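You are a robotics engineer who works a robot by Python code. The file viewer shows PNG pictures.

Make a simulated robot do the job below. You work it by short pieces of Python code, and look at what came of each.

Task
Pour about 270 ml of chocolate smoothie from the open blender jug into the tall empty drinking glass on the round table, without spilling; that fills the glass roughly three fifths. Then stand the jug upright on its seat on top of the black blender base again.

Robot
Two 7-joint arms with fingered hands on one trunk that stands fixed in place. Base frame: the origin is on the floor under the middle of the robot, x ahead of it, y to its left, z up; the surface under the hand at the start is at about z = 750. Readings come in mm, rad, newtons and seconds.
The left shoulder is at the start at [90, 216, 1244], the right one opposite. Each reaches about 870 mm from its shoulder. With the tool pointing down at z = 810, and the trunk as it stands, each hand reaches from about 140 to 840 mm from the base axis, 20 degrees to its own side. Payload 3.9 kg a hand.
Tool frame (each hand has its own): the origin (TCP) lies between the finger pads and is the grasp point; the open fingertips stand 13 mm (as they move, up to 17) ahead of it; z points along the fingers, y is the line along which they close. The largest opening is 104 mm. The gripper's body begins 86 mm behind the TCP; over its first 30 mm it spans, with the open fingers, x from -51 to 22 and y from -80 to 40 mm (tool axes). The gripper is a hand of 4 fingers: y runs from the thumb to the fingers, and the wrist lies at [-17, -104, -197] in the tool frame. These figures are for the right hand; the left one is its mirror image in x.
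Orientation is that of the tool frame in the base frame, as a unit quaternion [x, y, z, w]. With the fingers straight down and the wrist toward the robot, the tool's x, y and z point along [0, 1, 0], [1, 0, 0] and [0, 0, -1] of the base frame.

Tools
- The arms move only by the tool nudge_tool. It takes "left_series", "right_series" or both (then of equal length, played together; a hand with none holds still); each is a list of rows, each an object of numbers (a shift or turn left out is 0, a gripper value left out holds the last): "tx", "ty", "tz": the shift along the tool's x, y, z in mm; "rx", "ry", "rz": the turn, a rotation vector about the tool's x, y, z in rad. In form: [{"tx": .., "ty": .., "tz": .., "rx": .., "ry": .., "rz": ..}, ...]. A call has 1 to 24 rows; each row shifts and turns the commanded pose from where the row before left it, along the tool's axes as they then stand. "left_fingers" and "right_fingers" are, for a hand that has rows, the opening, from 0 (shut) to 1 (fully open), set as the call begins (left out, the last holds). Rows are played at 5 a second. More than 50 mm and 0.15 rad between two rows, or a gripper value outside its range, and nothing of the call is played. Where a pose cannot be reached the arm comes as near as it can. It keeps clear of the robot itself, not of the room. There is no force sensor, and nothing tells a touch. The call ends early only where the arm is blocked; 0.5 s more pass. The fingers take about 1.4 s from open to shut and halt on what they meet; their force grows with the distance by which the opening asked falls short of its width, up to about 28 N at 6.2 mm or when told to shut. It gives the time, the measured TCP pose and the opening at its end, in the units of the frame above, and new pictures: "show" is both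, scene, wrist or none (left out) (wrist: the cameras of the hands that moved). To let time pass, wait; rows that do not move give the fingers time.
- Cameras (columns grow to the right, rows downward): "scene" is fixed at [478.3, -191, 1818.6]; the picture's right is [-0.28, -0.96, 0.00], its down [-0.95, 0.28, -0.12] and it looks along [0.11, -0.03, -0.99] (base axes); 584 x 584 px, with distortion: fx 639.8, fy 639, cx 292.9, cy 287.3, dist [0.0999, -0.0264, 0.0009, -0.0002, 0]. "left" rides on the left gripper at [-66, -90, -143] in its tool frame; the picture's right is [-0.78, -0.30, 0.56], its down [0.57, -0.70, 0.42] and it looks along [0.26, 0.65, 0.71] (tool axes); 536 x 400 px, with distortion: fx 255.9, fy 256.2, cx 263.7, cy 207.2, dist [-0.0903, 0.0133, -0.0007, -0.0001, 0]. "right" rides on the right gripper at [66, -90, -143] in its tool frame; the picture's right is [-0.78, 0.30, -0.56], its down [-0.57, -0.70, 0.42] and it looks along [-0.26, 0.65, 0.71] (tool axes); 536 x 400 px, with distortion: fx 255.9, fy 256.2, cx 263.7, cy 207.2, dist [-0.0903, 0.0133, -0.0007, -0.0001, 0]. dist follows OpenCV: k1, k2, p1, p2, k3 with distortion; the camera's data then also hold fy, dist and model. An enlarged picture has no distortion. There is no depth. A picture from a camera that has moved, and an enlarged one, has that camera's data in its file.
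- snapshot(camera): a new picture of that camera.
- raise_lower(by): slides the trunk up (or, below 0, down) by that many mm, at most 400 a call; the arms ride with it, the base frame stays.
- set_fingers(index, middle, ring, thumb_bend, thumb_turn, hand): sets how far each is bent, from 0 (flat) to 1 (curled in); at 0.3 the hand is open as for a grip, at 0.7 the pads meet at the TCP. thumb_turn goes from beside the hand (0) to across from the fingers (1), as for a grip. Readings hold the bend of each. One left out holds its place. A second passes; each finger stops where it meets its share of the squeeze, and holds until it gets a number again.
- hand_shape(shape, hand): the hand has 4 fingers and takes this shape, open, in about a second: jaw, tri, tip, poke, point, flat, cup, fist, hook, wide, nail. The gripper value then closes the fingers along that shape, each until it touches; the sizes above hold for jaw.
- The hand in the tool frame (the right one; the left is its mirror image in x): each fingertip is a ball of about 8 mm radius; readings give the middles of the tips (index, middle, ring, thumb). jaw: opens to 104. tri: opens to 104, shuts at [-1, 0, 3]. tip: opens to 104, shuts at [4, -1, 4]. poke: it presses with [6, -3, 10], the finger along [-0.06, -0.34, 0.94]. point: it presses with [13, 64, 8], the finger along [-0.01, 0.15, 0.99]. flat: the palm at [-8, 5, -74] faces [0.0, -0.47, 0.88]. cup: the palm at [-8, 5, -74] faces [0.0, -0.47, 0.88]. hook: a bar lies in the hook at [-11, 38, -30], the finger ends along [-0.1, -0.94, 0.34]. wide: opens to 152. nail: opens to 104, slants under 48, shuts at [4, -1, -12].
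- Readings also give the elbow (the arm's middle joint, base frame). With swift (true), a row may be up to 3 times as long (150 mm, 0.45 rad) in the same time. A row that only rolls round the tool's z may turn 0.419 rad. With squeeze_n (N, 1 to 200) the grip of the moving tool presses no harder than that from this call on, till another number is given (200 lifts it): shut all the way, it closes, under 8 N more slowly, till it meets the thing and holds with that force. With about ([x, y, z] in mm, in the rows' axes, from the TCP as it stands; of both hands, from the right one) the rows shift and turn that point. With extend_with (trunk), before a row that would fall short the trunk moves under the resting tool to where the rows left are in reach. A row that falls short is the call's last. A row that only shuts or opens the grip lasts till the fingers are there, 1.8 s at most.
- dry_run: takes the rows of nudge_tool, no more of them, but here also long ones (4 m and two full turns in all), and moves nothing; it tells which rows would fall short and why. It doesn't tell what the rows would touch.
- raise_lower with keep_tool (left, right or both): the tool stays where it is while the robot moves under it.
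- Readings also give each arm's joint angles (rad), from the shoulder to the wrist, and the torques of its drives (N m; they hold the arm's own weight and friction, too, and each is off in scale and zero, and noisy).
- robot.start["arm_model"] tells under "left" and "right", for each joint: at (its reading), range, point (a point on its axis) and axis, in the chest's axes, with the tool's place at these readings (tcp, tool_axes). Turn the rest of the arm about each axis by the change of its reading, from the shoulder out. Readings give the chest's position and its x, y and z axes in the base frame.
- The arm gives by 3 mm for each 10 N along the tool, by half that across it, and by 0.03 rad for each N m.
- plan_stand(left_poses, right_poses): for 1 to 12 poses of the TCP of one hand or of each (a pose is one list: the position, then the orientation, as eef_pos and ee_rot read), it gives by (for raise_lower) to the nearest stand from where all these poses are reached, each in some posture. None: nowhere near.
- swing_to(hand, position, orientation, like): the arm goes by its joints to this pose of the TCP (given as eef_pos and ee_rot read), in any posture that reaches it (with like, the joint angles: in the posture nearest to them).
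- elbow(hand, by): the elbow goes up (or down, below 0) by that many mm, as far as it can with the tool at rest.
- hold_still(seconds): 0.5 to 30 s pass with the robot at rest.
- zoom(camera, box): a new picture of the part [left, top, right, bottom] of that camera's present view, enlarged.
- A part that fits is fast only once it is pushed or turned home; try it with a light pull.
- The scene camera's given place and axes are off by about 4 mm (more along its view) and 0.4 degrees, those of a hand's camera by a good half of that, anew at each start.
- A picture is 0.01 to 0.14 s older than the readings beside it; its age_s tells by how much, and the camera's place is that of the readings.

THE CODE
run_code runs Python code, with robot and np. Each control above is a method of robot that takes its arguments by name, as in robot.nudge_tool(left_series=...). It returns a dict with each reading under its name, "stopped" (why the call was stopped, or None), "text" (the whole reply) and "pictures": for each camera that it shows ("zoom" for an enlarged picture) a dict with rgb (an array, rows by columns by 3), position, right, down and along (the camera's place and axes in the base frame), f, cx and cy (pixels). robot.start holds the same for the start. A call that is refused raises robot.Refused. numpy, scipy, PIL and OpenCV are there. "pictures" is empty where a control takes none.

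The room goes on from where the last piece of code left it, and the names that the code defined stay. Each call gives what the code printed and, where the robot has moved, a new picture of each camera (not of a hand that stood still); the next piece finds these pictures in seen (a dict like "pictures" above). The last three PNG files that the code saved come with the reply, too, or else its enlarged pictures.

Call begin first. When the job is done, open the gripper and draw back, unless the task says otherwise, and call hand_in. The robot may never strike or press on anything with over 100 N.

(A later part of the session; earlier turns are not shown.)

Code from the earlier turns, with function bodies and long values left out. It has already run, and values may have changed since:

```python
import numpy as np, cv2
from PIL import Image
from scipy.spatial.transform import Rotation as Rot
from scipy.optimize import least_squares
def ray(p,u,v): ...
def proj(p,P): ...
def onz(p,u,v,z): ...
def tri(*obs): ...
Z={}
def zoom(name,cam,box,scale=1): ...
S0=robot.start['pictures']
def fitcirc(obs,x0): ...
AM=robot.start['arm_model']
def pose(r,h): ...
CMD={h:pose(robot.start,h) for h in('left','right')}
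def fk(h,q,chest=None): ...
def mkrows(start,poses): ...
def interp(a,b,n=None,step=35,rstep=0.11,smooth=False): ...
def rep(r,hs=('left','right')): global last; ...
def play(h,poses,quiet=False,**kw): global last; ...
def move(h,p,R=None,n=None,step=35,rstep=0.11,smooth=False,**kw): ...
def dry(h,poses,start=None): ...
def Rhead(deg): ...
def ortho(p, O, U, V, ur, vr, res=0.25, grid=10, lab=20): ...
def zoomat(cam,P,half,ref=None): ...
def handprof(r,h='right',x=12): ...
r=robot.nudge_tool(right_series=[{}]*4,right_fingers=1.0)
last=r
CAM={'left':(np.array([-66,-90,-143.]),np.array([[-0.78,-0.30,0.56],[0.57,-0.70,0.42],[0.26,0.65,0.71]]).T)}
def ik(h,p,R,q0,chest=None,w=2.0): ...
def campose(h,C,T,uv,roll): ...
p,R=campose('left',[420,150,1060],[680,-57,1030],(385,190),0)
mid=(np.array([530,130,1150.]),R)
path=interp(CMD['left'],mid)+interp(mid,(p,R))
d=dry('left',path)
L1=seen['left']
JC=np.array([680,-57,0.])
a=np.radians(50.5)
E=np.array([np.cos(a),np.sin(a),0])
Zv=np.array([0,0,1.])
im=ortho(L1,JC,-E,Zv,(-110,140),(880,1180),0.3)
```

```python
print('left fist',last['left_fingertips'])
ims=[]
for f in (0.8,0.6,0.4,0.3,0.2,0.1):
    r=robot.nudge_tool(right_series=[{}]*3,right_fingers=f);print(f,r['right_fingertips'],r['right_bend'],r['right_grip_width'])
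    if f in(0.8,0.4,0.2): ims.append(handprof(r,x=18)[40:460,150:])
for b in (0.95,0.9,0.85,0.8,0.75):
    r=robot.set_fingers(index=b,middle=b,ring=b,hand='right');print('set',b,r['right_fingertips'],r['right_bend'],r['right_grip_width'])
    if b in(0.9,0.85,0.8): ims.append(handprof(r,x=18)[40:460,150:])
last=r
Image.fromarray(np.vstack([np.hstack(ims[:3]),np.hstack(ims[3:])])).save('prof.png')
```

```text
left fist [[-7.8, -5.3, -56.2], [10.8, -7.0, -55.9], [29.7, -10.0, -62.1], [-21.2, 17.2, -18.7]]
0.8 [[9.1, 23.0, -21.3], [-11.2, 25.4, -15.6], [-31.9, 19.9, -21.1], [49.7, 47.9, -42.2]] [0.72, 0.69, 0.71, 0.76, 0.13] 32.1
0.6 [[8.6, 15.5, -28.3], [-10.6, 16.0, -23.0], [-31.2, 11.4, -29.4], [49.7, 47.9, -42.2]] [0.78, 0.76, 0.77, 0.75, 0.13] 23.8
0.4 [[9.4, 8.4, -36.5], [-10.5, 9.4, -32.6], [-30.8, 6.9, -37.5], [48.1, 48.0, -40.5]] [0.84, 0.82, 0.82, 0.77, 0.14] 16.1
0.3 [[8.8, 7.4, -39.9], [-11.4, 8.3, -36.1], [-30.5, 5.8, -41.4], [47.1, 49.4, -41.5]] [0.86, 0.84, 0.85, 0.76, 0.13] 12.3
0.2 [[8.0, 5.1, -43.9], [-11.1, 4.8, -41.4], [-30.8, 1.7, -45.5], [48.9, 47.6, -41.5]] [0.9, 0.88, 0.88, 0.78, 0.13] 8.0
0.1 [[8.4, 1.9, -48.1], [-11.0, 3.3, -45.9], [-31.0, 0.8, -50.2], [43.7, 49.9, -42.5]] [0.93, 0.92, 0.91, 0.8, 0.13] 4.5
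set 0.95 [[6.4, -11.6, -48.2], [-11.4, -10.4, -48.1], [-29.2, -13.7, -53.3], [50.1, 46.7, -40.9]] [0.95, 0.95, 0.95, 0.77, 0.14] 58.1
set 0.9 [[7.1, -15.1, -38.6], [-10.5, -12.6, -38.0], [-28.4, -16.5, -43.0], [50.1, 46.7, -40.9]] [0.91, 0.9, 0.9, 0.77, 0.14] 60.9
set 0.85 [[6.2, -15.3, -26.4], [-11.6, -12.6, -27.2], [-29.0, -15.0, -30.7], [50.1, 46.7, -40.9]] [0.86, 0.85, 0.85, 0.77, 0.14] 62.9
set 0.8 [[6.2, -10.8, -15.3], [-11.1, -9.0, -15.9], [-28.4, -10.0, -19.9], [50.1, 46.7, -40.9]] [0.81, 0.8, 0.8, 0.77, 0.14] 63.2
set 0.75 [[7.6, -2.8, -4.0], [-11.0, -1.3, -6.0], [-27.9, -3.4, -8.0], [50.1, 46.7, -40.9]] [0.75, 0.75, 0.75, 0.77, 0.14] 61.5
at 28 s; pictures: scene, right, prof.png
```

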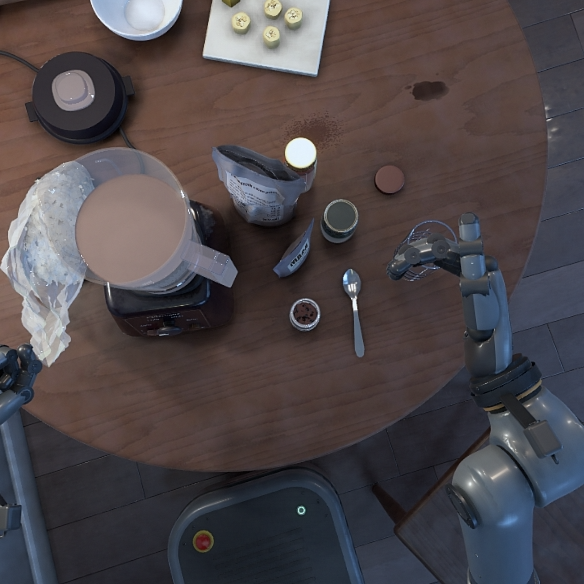

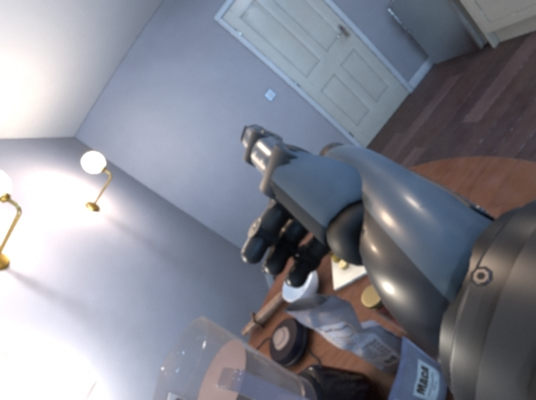

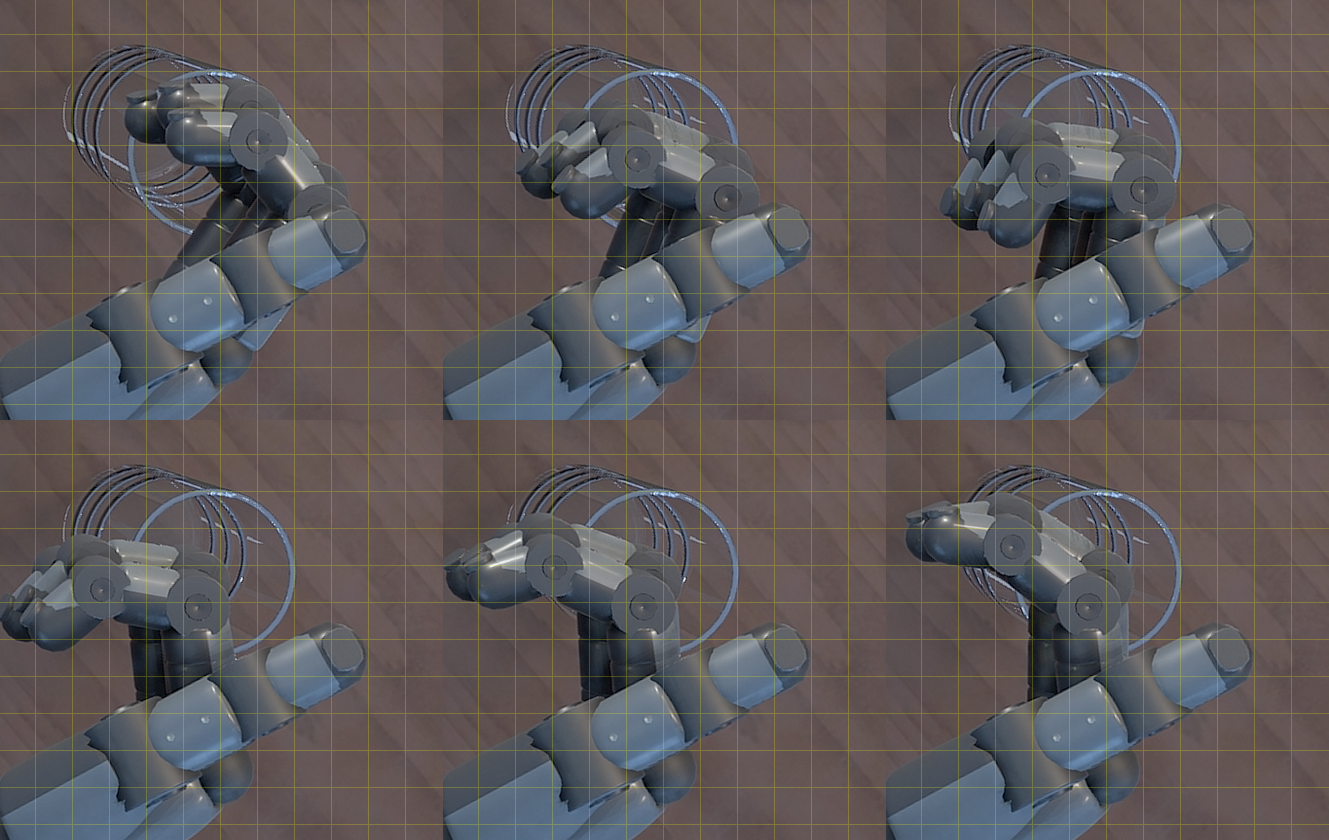

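```python
r=robot.set_fingers(index=0.85,middle=0.85,ring=0.83,thumb_bend=0.3,thumb_turn=0.1,hand='right');last=r
print(r['right_fingertips'],r['right_bend'])
Rz=lambda d:Rot.from_euler('z',d,degrees=True).as_matrix()
Ry=lambda d:Rot.from_euler('y',d,degrees=True).as_matrix()
def graspT(pitch=10,pt=(16,5,-35),pj=(-98.5,0,179),yaw=0):
    R=Ry(-pitch)@Rhead(yaw);return np.array(pj,float)-R@np.array(pt,float),R
def comp(A,B): return A[0]+A[1]@B[0],A[1]@B[1]
def inv(A): return -A[1].T@A[0],A[1].T
J0=(np.array([680,-57,924.]),Rz(50.5))
LIP=np.array([87,0,229.])
def jug_at(lip,head,tilt):
    R=Rz(head)@Ry(tilt);return np.array(lip,float)-R@LIP,R
TG=graspT()
q=last['right_joint angles']
def chk(name,J,q,chest=None):
    p,R=comp(J,TG);q,e,m=ik('right',p,R,q,chest);print(name,p.round(),q.round(2),round(e,1),round(m,2),fk('right',q,chest)[2][[3,5]].round().tolist());return q
q1=chk('grasp',J0,q)
q2=chk('lift',(J0[0]+[0,0,50],J0[1]),q1)
for head in (30,50,70,90):
    q=q2
    for tilt,zz in((0,1160),(20,1040),(40,930),(55,915)):
        e=np.array([np.cos(np.radians(head)),np.sin(np.radians(head)),0])
        q=chk(f'h{head} t{tilt}',jug_at(np.array([587,-436,zz])-15*e,head,tilt),q)
edge=np.array([onz(S0['scene'],u,v,750) for u,v in[(510,5),(548,150),(530,265),(490,332),(400,421),(300,464),(200,472),(100,455)]])
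s=least_squares(lambda x:np.hypot(edge[:,0]-x[0],edge[:,1]-x[1])-x[2],[900,-50,600]);print('table',s.x,s.fun)
```

```text
[[5.8, -13.9, -17.8], [-11.7, -13.1, -24.2], [-28.9, -14.0, -25.1], [102.2, -16.2, -57.9]] [0.82, 0.84, 0.83, 0.36, 0.1]
grasp [ 637. -101. 1093.] [ 0.01 -0.26 -0.14  2.01  0.29 -0.38  1.16] 0.0 0.14 [[102.0, -146.0, 945.0], [435.0, -182.0, 1043.0]]
lift [ 637. -101. 1143.] [ 0.08 -0.33 -0.12  2.07  0.19 -0.52  1.21] 0.0 0.07 [[120.0, -127.0, 954.0], [435.0, -182.0, 1093.0]]
h30 t0 [ 443. -513. 1100.] [-0.24  0.04  0.87  2.26  1.36 -0.75  0.8 ] 0.1 0.25 [[16.0, -257.0, 939.0], [226.0, -518.0, 1050.0]]
h30 t20 [ 433. -519. 1035.] [-0.33  0.11  0.81  2.25  1.14 -0.85  0.79] 0.0 0.27 [[-10.0, -273.0, 947.0], [211.0, -527.0, 1052.0]]
h30 t40 [ 440. -515.  980.] [-0.33  0.16  0.69  2.23  0.78 -0.97  0.84] 0.0 0.28 [[-8.0, -285.0, 949.0], [233.0, -514.0, 1063.0]]
h30 t55 [ 456. -506. 1002.] [-0.25  0.3   0.59  2.28  0.51 -1.22  1.  ] 0.0 0.24 [[18.0, -325.0, 955.0], [273.0, -491.0, 1129.0]]
h50 t0 [ 478. -558. 1100.] [ 0.1   0.31  1.1   1.77  1.61 -1.26  0.61] 0.1 0.71 [[114.0, -337.0, 959.0], [276.0, -637.0, 1050.0]]
h50 t20 [ 471. -567. 1035.] [ 0.01  0.39  1.03  1.74  1.47 -1.3   0.47] 0.0 0.71 [[88.0, -357.0, 965.0], [265.0, -650.0, 1052.0]]
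h50 t40 [ 476. -561.  980.] [-0.06  0.42  0.88  1.79  1.22 -1.26  0.41] 0.0 0.72 [[71.0, -363.0, 968.0], [281.0, -630.0, 1063.0]]
h50 t55 [ 487. -547. 1002.] [-0.06  0.51  0.75  1.92  0.98 -1.32  0.55] 0.0 0.59 [[74.0, -382.0, 979.0], [310.0, -595.0, 1129.0]]
h70 t0 [ 526. -588. 1100.] [ 0.44  0.68  1.13  1.04  1.62 -1.66  0.39] 0.1 0.35 [[201.0, -417.0, 1046.0], [363.0, -731.0, 1050.0]]
h70 t20 [ 523. -598. 1035.] [ 0.41  0.78  1.    0.93  1.49 -1.65  0.12] 0.0 0.36 [[190.0, -437.0, 1062.0], [357.0, -747.0, 1052.0]]
h70 t40 [ 525. -591.  980.] [ 0.32  0.73  0.87  1.11  1.32 -1.56  0.01] 0.0 0.45 [[176.0, -427.0, 1042.0], [366.0, -723.0, 1063.0]]
h70 t55 [ 531. -574. 1002.] [ 0.27  0.7   0.77  1.4   1.17 -1.53  0.12] 0.0 0.47 [[164.0, -421.0, 1030.0], [382.0, -680.0, 1129.0]]
h90 t0 [ 582. -599. 1100.] [ 0.76  0.98  0.95  0.36  1.54 -1.83  0.16] 57.9 0.18 [[242.0, -456.0, 1155.0], [431.0, -740.0, 1066.0]]
h90 t20 [ 582. -611. 1035.] [ 0.74  1.02  0.66  0.36  1.54 -1.74 -0.14] 68.4 0.26 [[239.0, -459.0, 1159.0], [425.0, -746.0, 1074.0]]
h90 t40 [ 582. -603.  980.] [ 0.75  1.04  0.37  0.36  1.55 -1.61 -0.39] 48.5 0.32 [[246.0, -454.0, 1162.0], [441.0, -737.0, 1080.0]]
h90 t55 [ 582. -585. 1002.] [ 0.87  1.07  0.12  0.36  1.55 -1.55 -0.47] 8.4 0.32 [[261.0, -450.0, 1186.0], [471.0, -728.0, 1131.0]]
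table [ 871.302 -183.056  551.374] [-0.805 -0.437  3.903 -2.524  0.439 -0.022 -2.872  2.318]
at 30 s; pictures: scene, right
```

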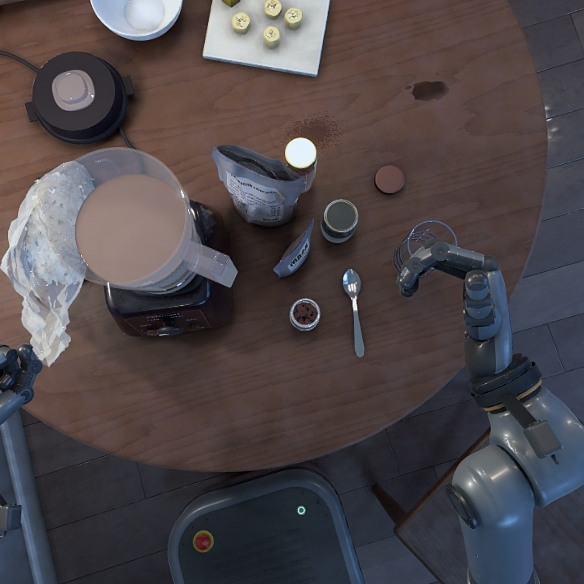

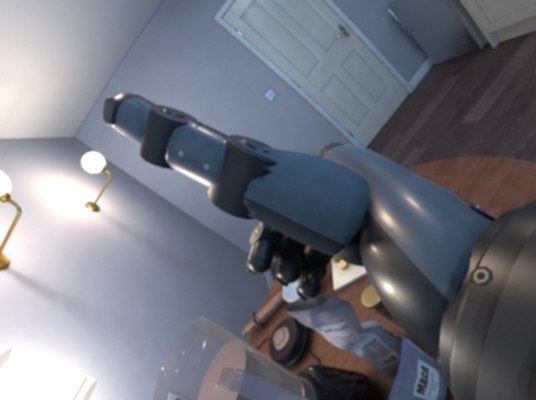

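```python
print('cacao L',tri((S0['scene'],213,148),(S0['left'],364,113)))
print('cacao R',tri((S0['scene'],306,180),(S0['left'],443,98)))
print('maca',tri((S0['scene'],314,218),(S0['left'],461,152),(S0['right'],159,197)))
print('maca2',tri((S0['scene'],274,270),(S0['right'],108,193)))
print('gold jar',tri((S0['scene'],300,153),(S0['right'],185,169)))
print('green jar',tri((S0['scene'],341,216),(S0['right'],170,218),(S0['left'],480,153)))
print('nib jar',tri((S0['scene'],305,313),(S0['right'],95,240),(S0['left'],487,228)))
def handJ(ex,ey,z,pitch=0,yaw=0):
    # bar centre at tool (y,z) given by TCP in jug frame
    return comp(J0,(np.array([ex,ey,z-924.]),Ry(-pitch)@Rhead(yaw)))
P1=handJ(-100,-90,1110);P2=handJ(-75,-65,1075)
path=interp(CMD['right'],P1)+interp(P1,P2,step=15)
d=dry('right',path)
if 'every row is in reach' in d['text']:
    r=play('right',path);print(r['right_fingertips'],r['right_elbow'])
```

```text
cacao L (array([ 769.568, -172.752, 1019.741]), [2.9, 2.9])
cacao R (array([ 698.556, -275.35 , 1010.094]), [2.1, 2.1])
maca (array([ 673.794, -284.541,  876.465]), [4.0, 3.8, 1.1])
maca2 (array([ 618.751, -202.277,  870.359]), [0.9, 0.9])
gold jar (array([ 779.514, -290.157,  875.048]), [0.8, 0.8])
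green jar (array([ 675.07 , -330.507,  824.367]), [4.3, 2.2, 3.9])
nib jar (array([ 545.13 , -233.615,  817.834]), [3.7, 2.3, 2.4])
every row is in reach
right fingertips at the last pose, as now bent (base frame): [[661.0, -163.0, 1081.0], [657.0, -168.0, 1065.0], [655.0, -168.0, 1047.0], [633.0, -191.0, 1178.0]]
right t 32.3 pos [ 682.8 -155.6 1077.9] dpos [0.4 0.6 2.9] drot [ 0.07  0.03 -0.2 ] q [0.164, 0.164, -0.166, 1.864, 0.105, -0.415, 1.665] w 94.2 bend [0.85, 0.85, 0.83, 0.35, 0.1]
[[5.9, -14.9, -26.3], [-11.3, -11.9, -26.8], [-28.9, -14.0, -25.1], [105.5, -36.3, -66.8]] [148.5, -261.0, 942.3]
at 32 s; pictures: scene, right
```

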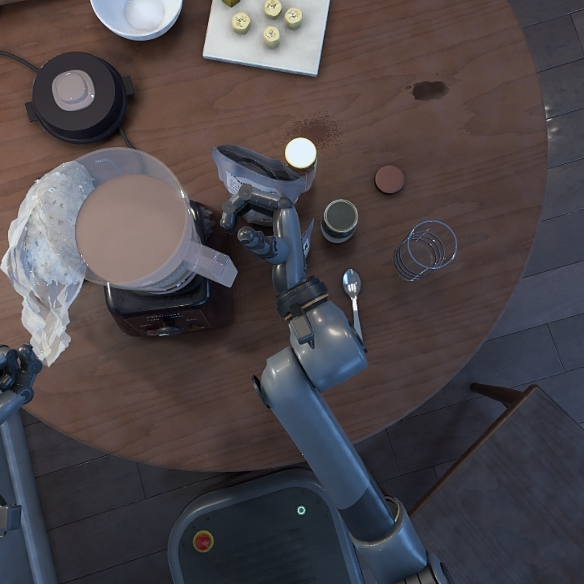

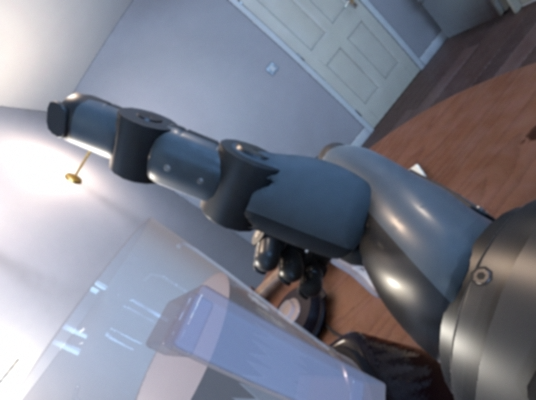

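```python
def snap(c): return robot.snapshot(camera=c)['pictures'][c]
def look(r,name='look',xs=(15,),zt=1116):
    p,R=pose(r,'right')
    z=zoomat('scene',p+R@np.array([0,-15,-30]),75,S0['scene']);Z['top']=z
    a=ortho(z,p+R[:,0]*xs[0],R[:,1],R[:,2],(-90,60),(-100,30),0.22)
    b=ortho(z,np.array([p[0],p[1],zt]),R[:,1]*[1,1,0],np.cross([0,0,1],R[:,1]),(-90,60),(-100,30),0.22)
    Image.fromarray(np.hstack([a,b])).save(name+'_top.png')
    l=snap('left');Z['l']=l
    z=robot.zoom(camera='left',box=[396,70,536,240])['pictures']['zoom'];Z['lz']=z
    Image.fromarray(ortho(z,JC,-E,Zv,(40,180),(985,1160),0.22)).save(name+'_side.png')
look(last)
Z['r2']=seen['right']
zoom('r_h','right',[130,220,400,400],1.8)
```

```text
at 32 s; pictures: look_top.png, look_side.png, r_h.png
```

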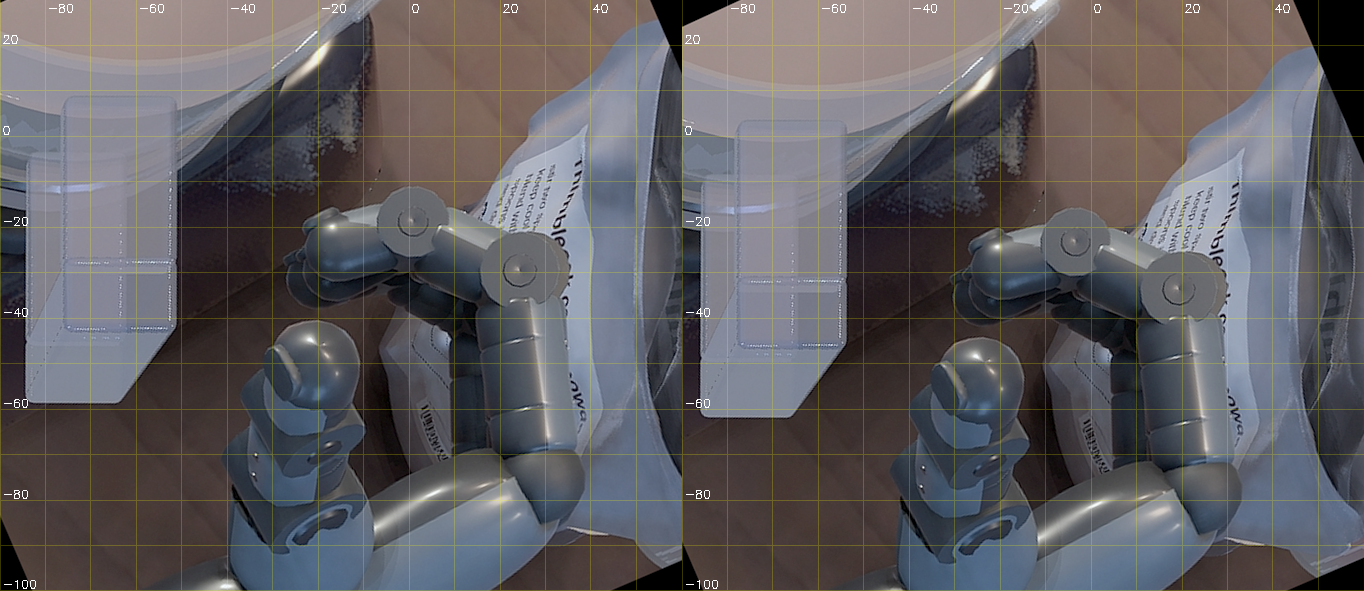

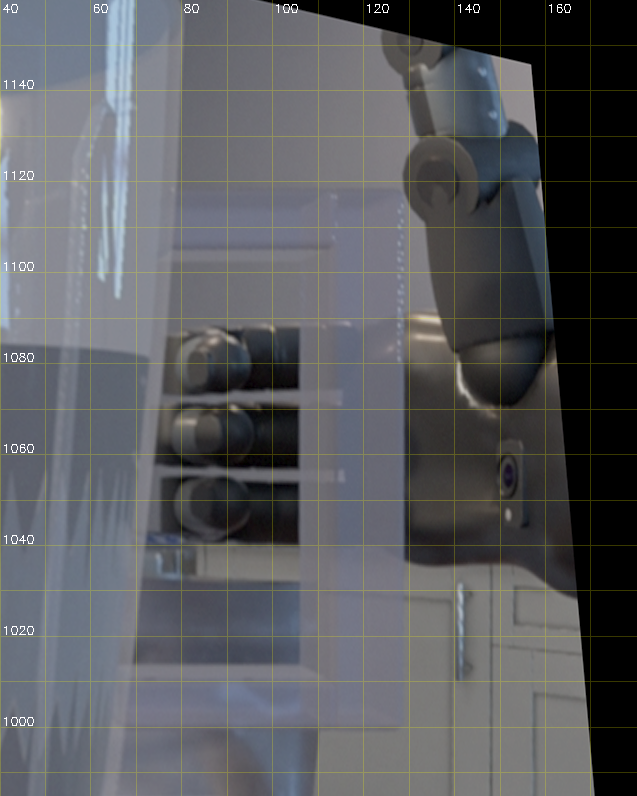

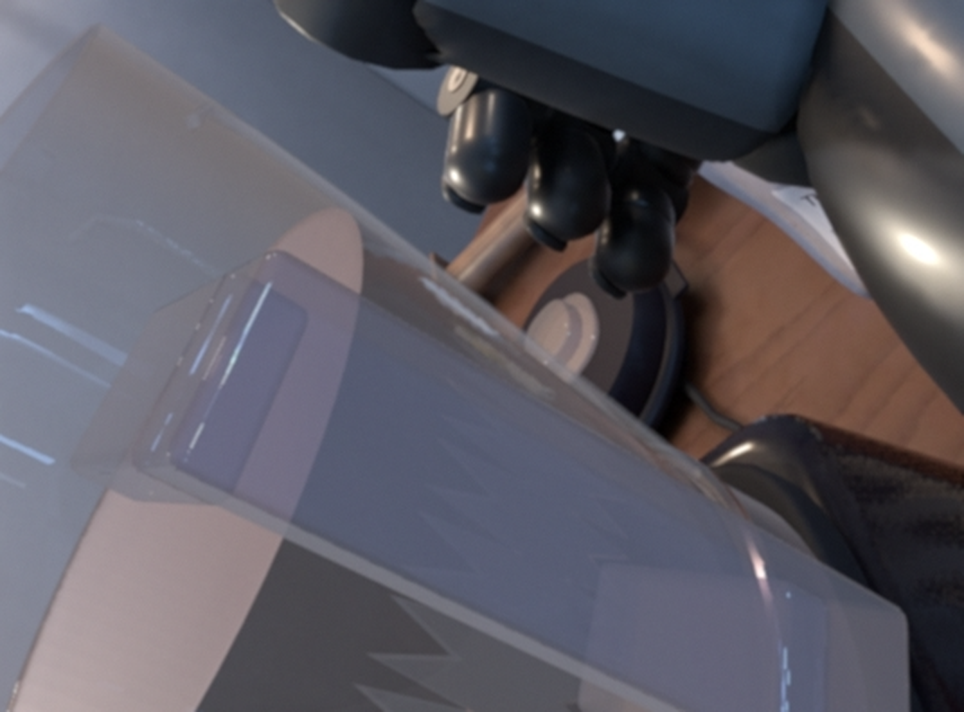

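```python
P3=handJ(-69.5,-60,1073);P4=handJ(-69.5,-20,1073)
r=play('right',interp(CMD['right'],P3,step=5)+interp(P3,P4,step=6))
look(r)
```

```text
right t 34.5 pos [ 652.4 -125.9 1073.3] dpos [ 1.2 -2.6  0.3] drot [ 0.07  0.03 -0.2 ] q [0.08, 0.161, -0.269, 1.927, -0.129, -0.4, 1.864] w 94.2 bend [0.85, 0.85, 0.83, 0.35, 0.1]
at 35 s; pictures: scene, right, look_top.png, look_side.png
```

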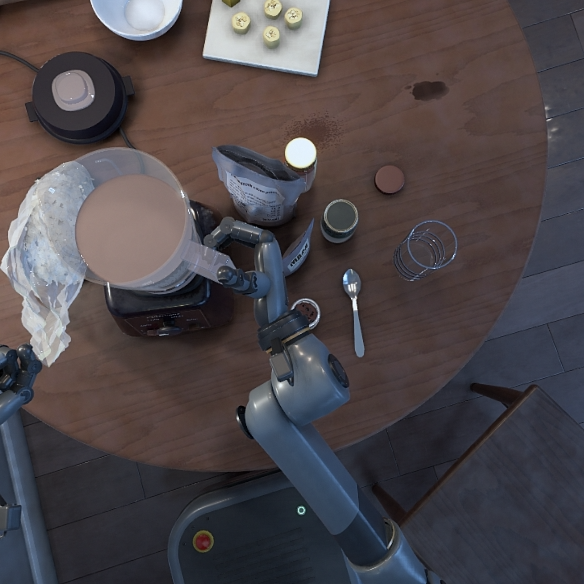

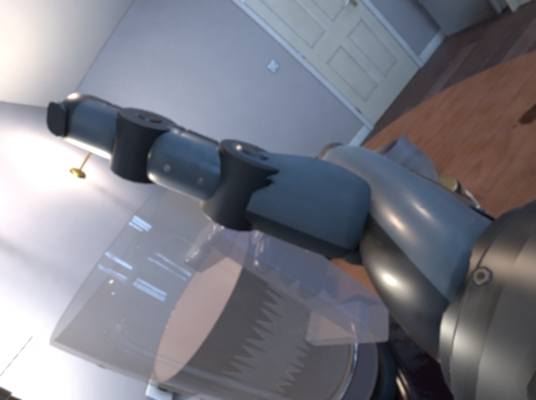

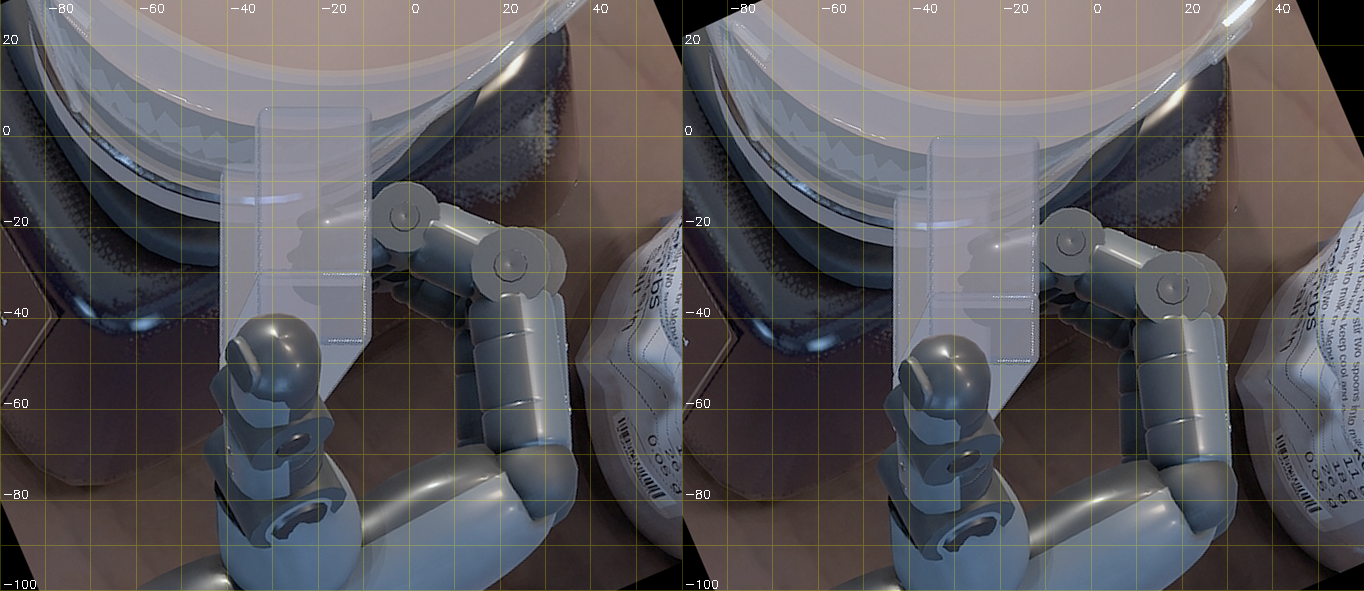

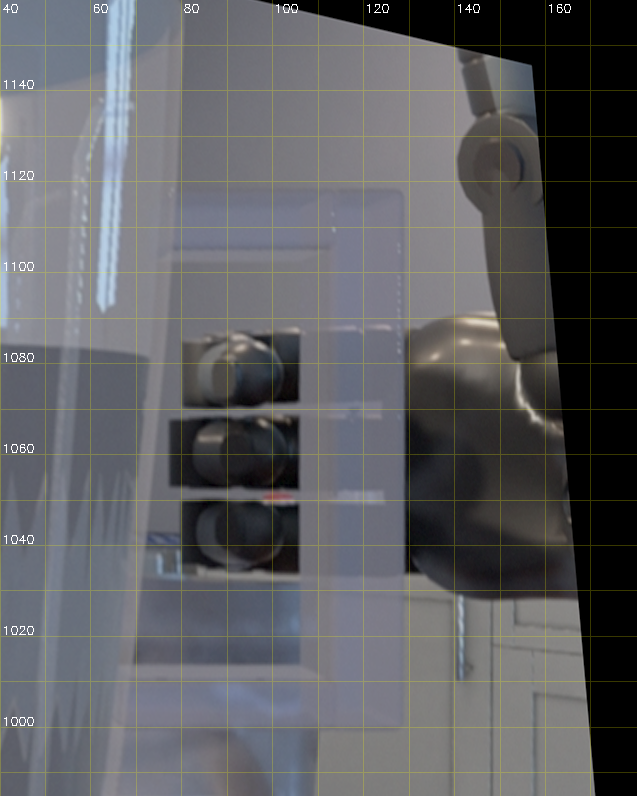

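```python
P5=handJ(-67,4,1075)
r=play('right',interp(CMD['right'],P5,step=4))
r=robot.set_fingers(index=0.9,middle=0.9,ring=0.89,hand='right');rep(r,('right',));print(r['right_fingertips'])
look(r)
```

```text
right t 36.2 pos [ 634.1 -107.7 1074.9] dpos [-0.2 -1.5 -0.1] drot [ 0.07  0.03 -0.2 ] q [0.051, 0.201, -0.339, 1.958, -0.295, -0.407, 2.049] w 94.2 bend [0.85, 0.85, 0.83, 0.35, 0.1]
right t 37.5 pos [ 635.1 -104.3 1075.4] dpos [0.8 1.9 0.4] drot [ 0.07  0.03 -0.2 ] q [0.052, 0.19, -0.339, 1.953, -0.302, -0.405, 2.047] w 89.7 bend [0.91, 0.91, 0.89, 0.35, 0.1]
[[6.5, -13.8, -39.1], [-10.9, -13.2, -40.4], [-28.6, -15.7, -40.7], [105.3, -36.1, -66.9]]
at 37 s; pictures: scene, right, look_top.png, look_side.png
```

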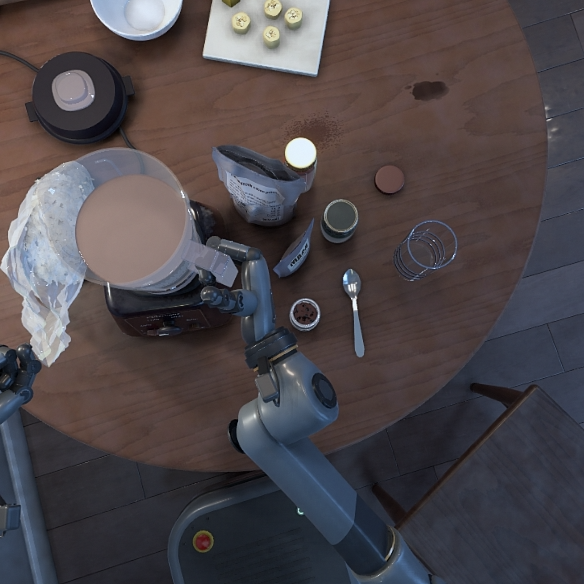

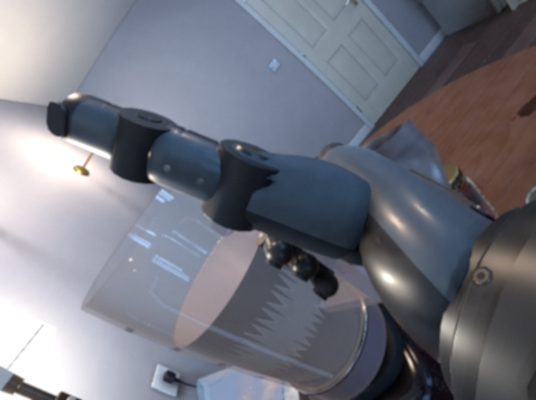

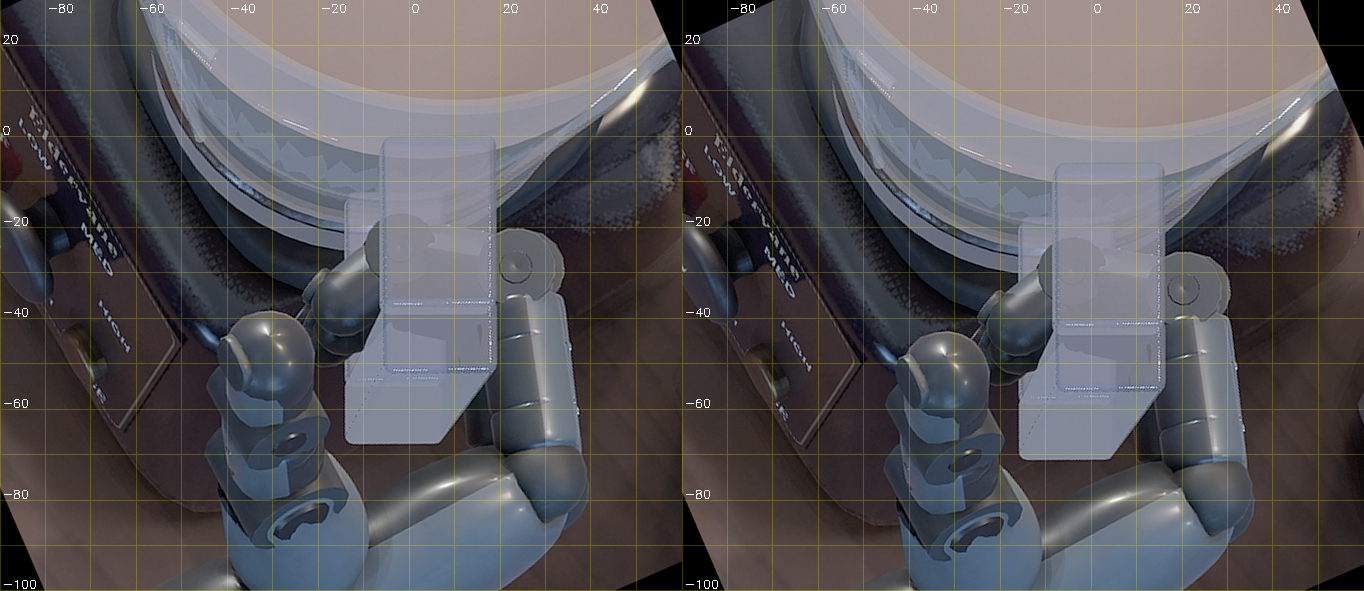

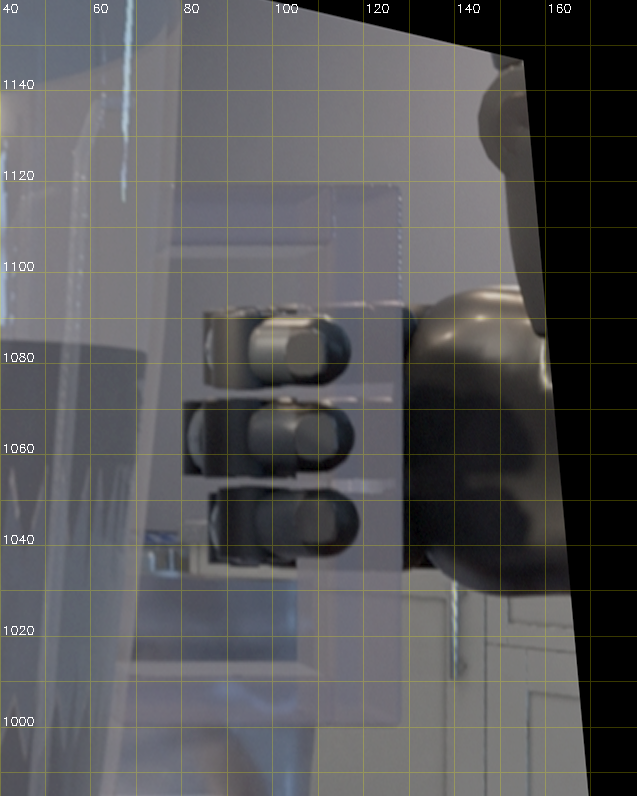

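```python
TG=graspT(pitch=11,pt=(7,4,-42),pj=(-109.5,0.3,1091-924))
P6=comp(J0,TG);print(P6[0],CMD['right'][0])
r=play('right',interp(CMD['right'],P6,n=10)+[P6]*2)
print(r['right_joint torques'],r['chest position'])
look(r)
```

```text
[ 634.105 -105.914 1092.143] [ 634.296 -106.155 1075.   ]
right t 40.4 pos [ 634.7 -107.  1092. ] dpos [ 0.6 -1.1 -0.1] drot [-0.01  0.23  0.03] q [0.028, 0.047, -0.278, 1.895, -0.328, -0.199, 2.051] w 90.1 bend [0.9, 0.9, 0.89, 0.35, 0.1]
[10.58, -1.27, -0.55, 7.62, -0.55, 1.06, -0.06] [0.7, -1.1, 1222.0]
at 40 s; pictures: scene, right, look_top.png, look_side.png
```

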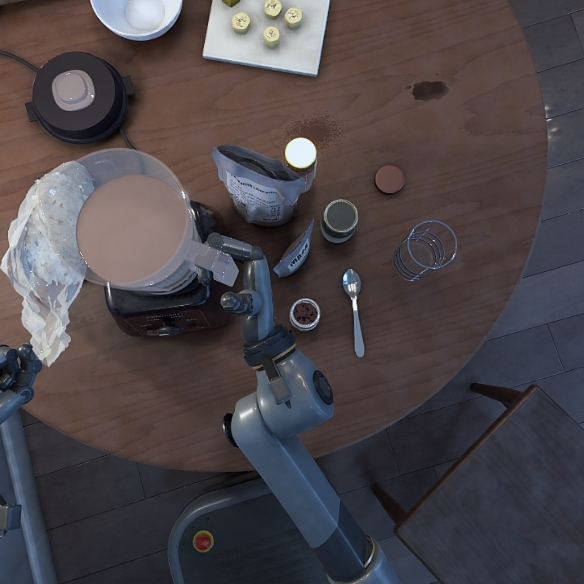

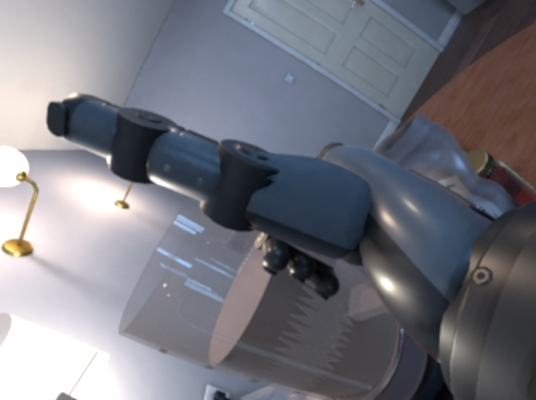

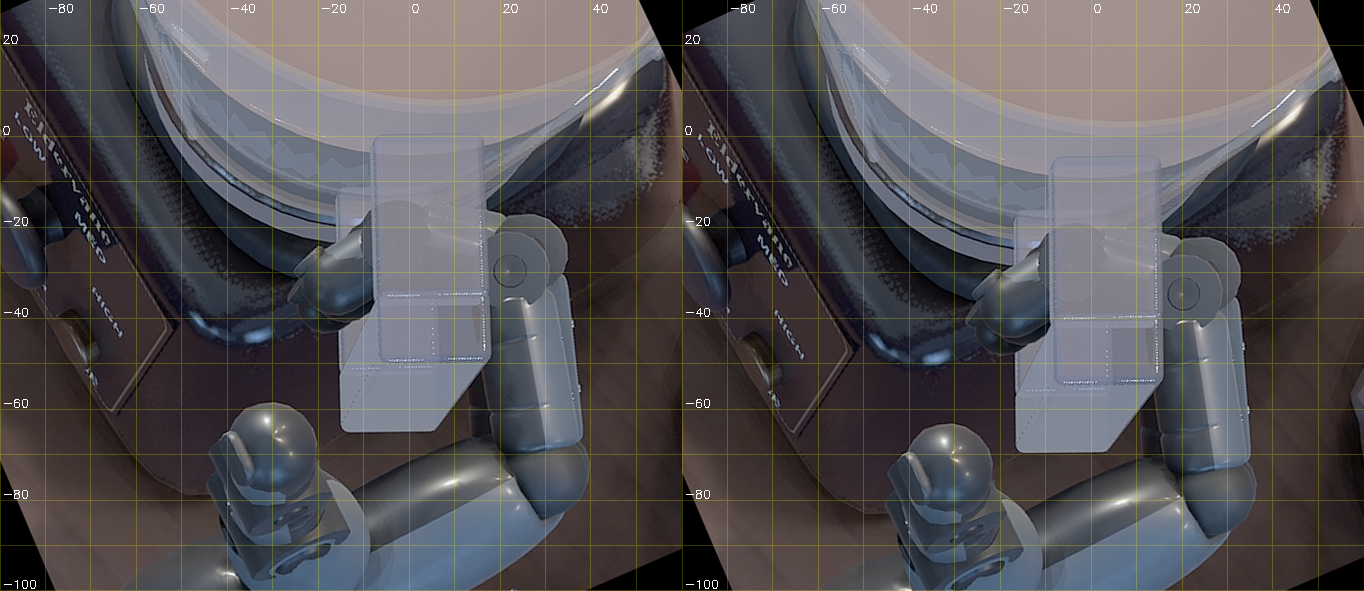

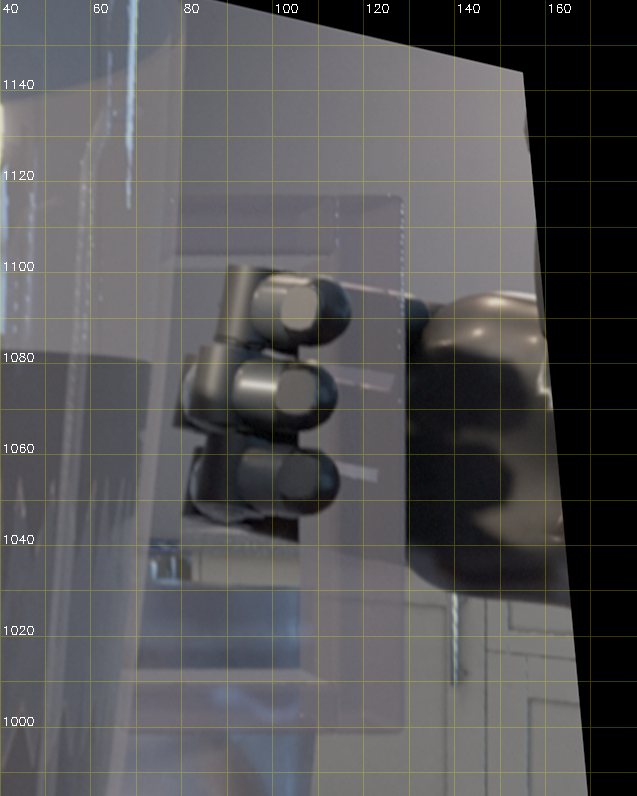

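```python
r=robot.set_fingers(index=1,middle=1,ring=1,hand='right');rep(r,('right',));print(r['right_fingertips'])
r=robot.hold_still(seconds=1.0);rep(r,('right',));print(r['right_fingertips'],r['right_joint torques'])
look(r)
```

```text
right t 41.7 pos [ 635.7 -103.2 1093.4] dpos [1.6 2.7 1.3] drot [-0.42 -0.41 -0.01] q [0.028, 0.031, -0.278, 1.888, -0.34, -0.19, 2.044] w 87.7 bend [0.94, 0.98, 0.97, 0.35, 0.1]
[[7.0, -13.7, -45.2], [-12.0, -15.8, -53.0], [-29.4, -15.4, -57.4], [105.3, -36.1, -66.9]]
right t 42.7 pos [ 635.8 -103.3 1093.4] dpos [1.7 2.6 1.3] drot [-0.23 -0.23 -0.09] q [0.026, 0.028, -0.276, 1.888, -0.34, -0.188, 2.044] w 87.6 bend [0.94, 0.98, 0.98, 0.35, 0.1]
[[7.2, -13.6, -45.5], [-12.0, -15.8, -53.0], [-29.0, -14.8, -57.5], [105.3, -36.1, -66.9]] [7.93, 0.0, 2.08, 7.75, -0.52, 0.81, 0.01]
at 43 s; pictures: scene, right, look_top.png, look_side.png
```

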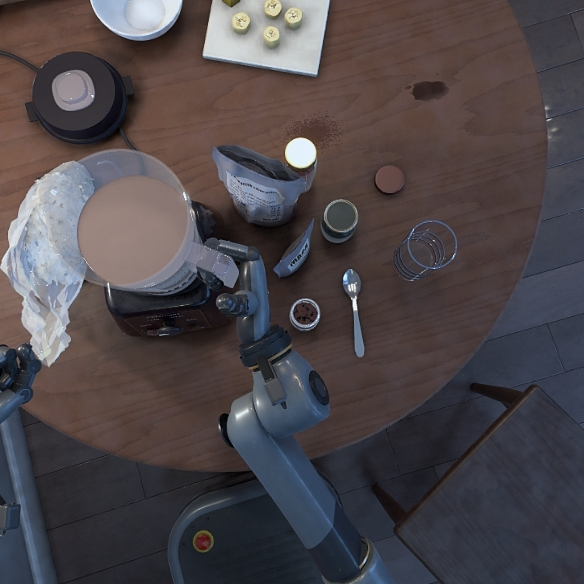

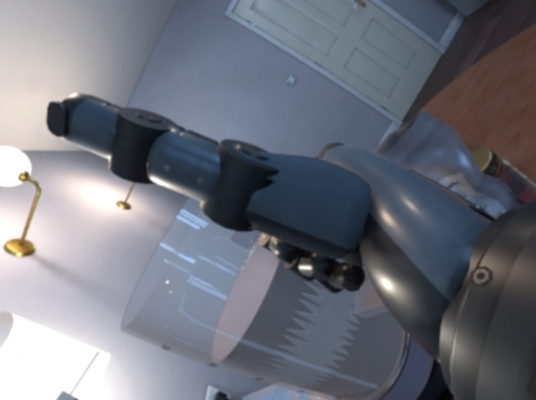

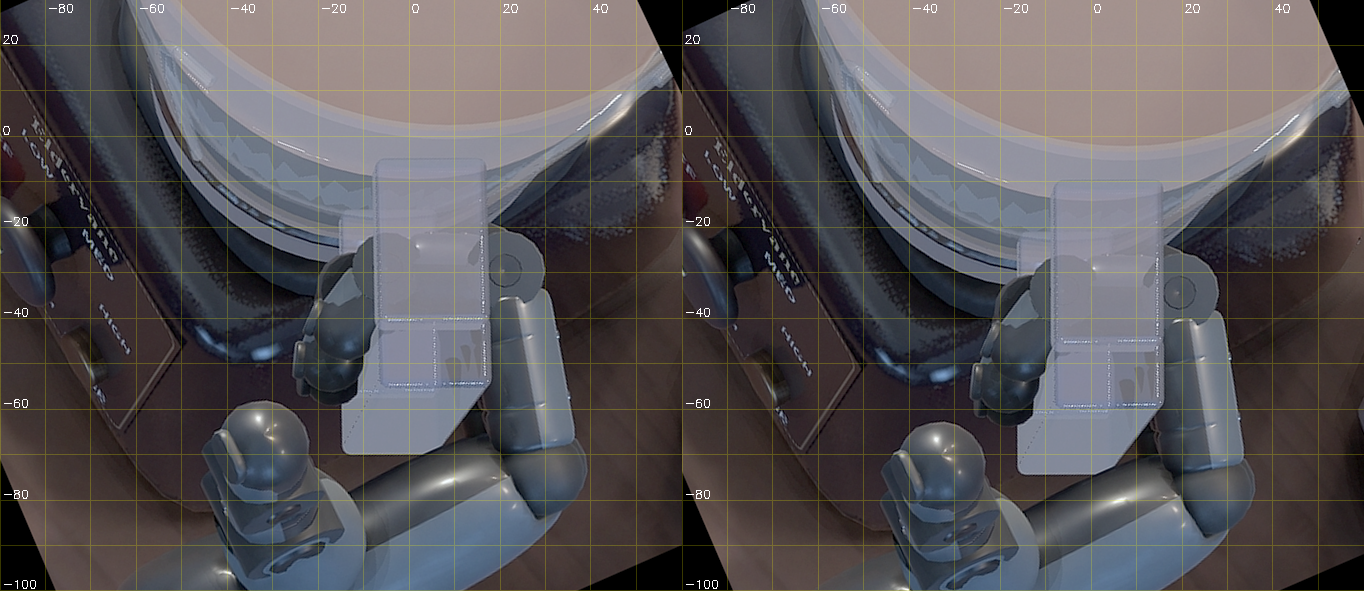

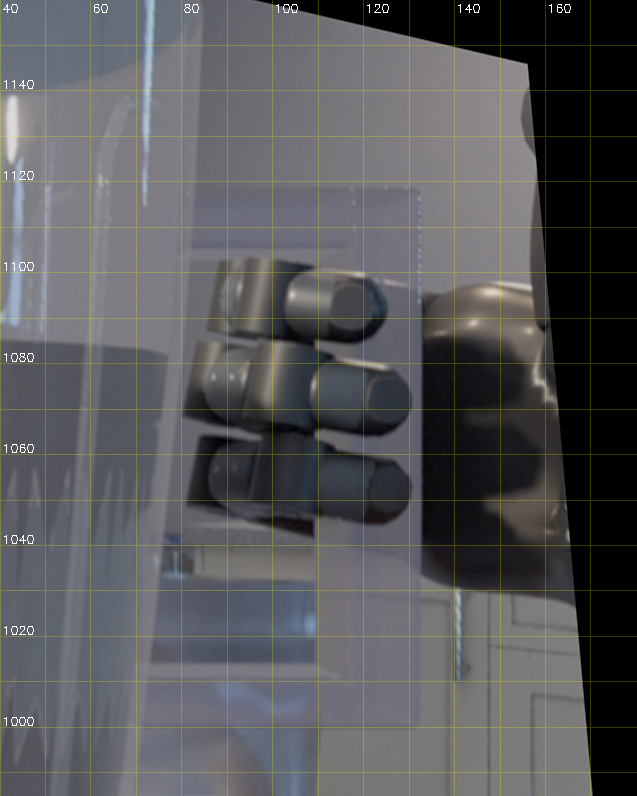

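```python
LP=L1['position'].copy()
def sidepic(ur=(-110,170),vr=(890,1190),res=0.33):
    l=dict(snap('left'));l['position']=LP
    z=dict(robot.zoom(camera='left',box=[280,30,536,330])['pictures']['zoom']);z['position']=LP
    return ortho(z,JC,-E,Zv,ur,vr,res)
def st(r):
    rep(r,('right',));print('  tips',r['right_fingertips'][:3],'tq',r['right_joint torques'],'chest',r['chest position'])
im0=sidepic()
p,R=CMD['right']
r=move('right',p+[0,0,10],n=8);st(r)
im1=sidepic()
Image.fromarray(np.hstack([im0,im1])).save('side.png')
```

```text
right t 44.5 pos [ 638.9 -105.  1093.8] dpos [ 4.8  0.9 -8.3] drot [ 0.33 -0.06 -0.09] q [0.031, 0.03, -0.274, 1.892, -0.33, -0.197, 2.046] w 88.0 bend [0.94, 0.98, 0.98, 0.35, 0.1]
right t 44.5 pos [ 638.9 -105.  1093.8] dpos [ 4.8  0.9 -8.3] drot [ 0.33 -0.06 -0.09] q [0.031, 0.03, -0.274, 1.892, -0.33, -0.197, 2.046] w 88.0 bend [0.94, 0.98, 0.98, 0.35, 0.1]
  tips [[7.2, -13.6, -45.5], [-12.0, -15.8, -53.0], [-29.5, -14.4, -57.5]] tq [15.43, -2.03, 2.41, 14.98, -1.18, 2.72, 0.12] chest [2.0, 0.9, 1222.4]
at 45 s; pictures: scene, side.png
```

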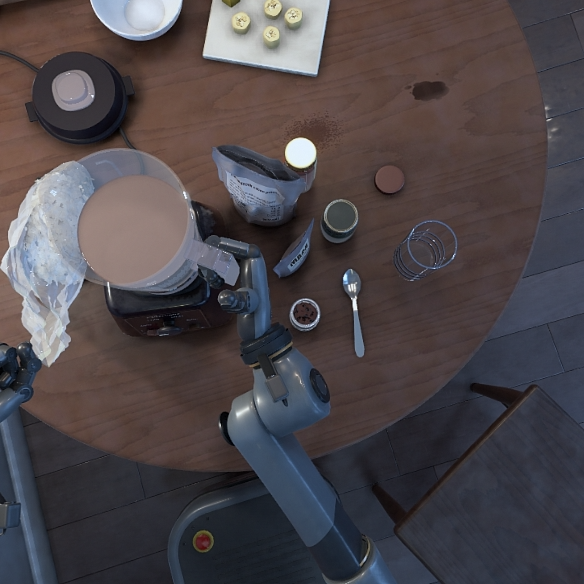

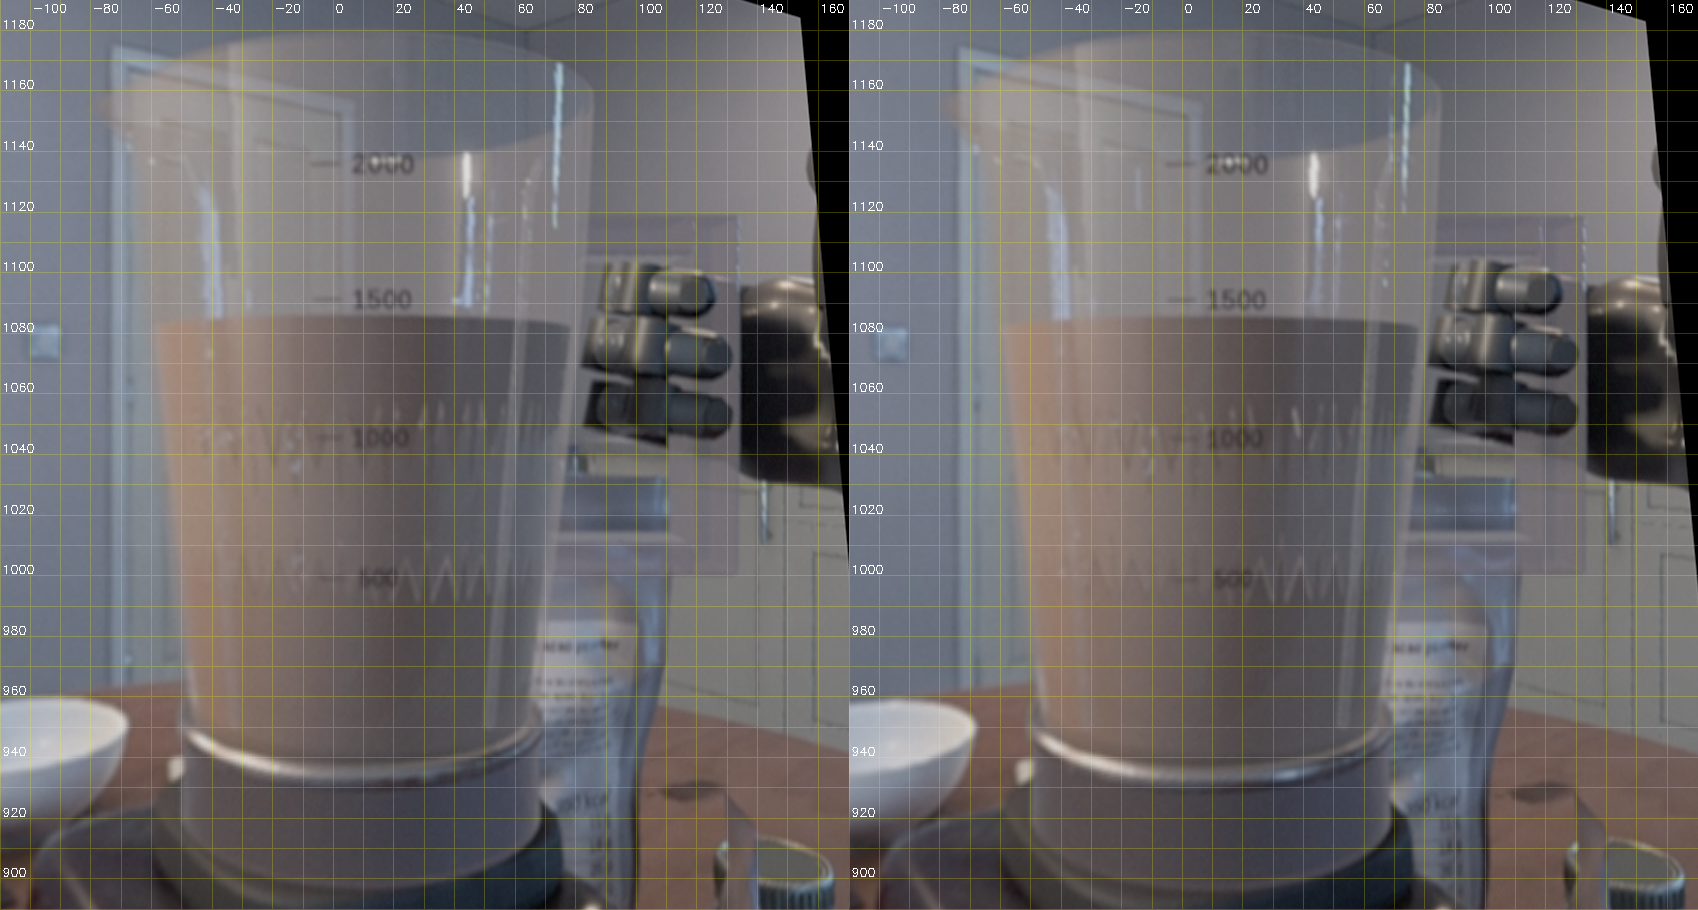

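```python
p,R=CMD['right']
LAT=np.cross(Zv,E)  # left of spout direction
def pitchR(deg): return Rot.from_rotvec(LAT*np.radians(deg)).as_matrix()  # + = spout down
r=move('right',p+[0,0,10],pitchR(-1)@R,n=8);st(r)
im2=sidepic()
Image.fromarray(np.hstack([im1,im2])).save('side.png')
```

```text
right t 46.6 pos [ 641.4 -103.2 1098.3] dpos [  7.3   2.7 -13.8] drot [0.44 0.18 0.12] q [0.04, 0.021, -0.271, 1.892, -0.325, -0.195, 2.046] w 87.8 bend [0.94, 0.99, 0.98, 0.35, 0.1]
right t 46.6 pos [ 641.4 -103.2 1098.3] dpos [  7.3   2.7 -13.8] drot [0.44 0.18 0.12] q [0.04, 0.021, -0.271, 1.892, -0.325, -0.195, 2.046] w 87.8 bend [0.94, 0.99, 0.98, 0.35, 0.1]
  tips [[7.3, -14.0, -45.1], [-10.1, -15.9, -54.2], [-29.5, -14.4, -57.5]] tq [18.44, -2.39, 4.09, 18.37, -1.51, 3.93, 0.21] chest [4.8, 1.4, 1223.5]
at 47 s; pictures: scene, right, side.png
```

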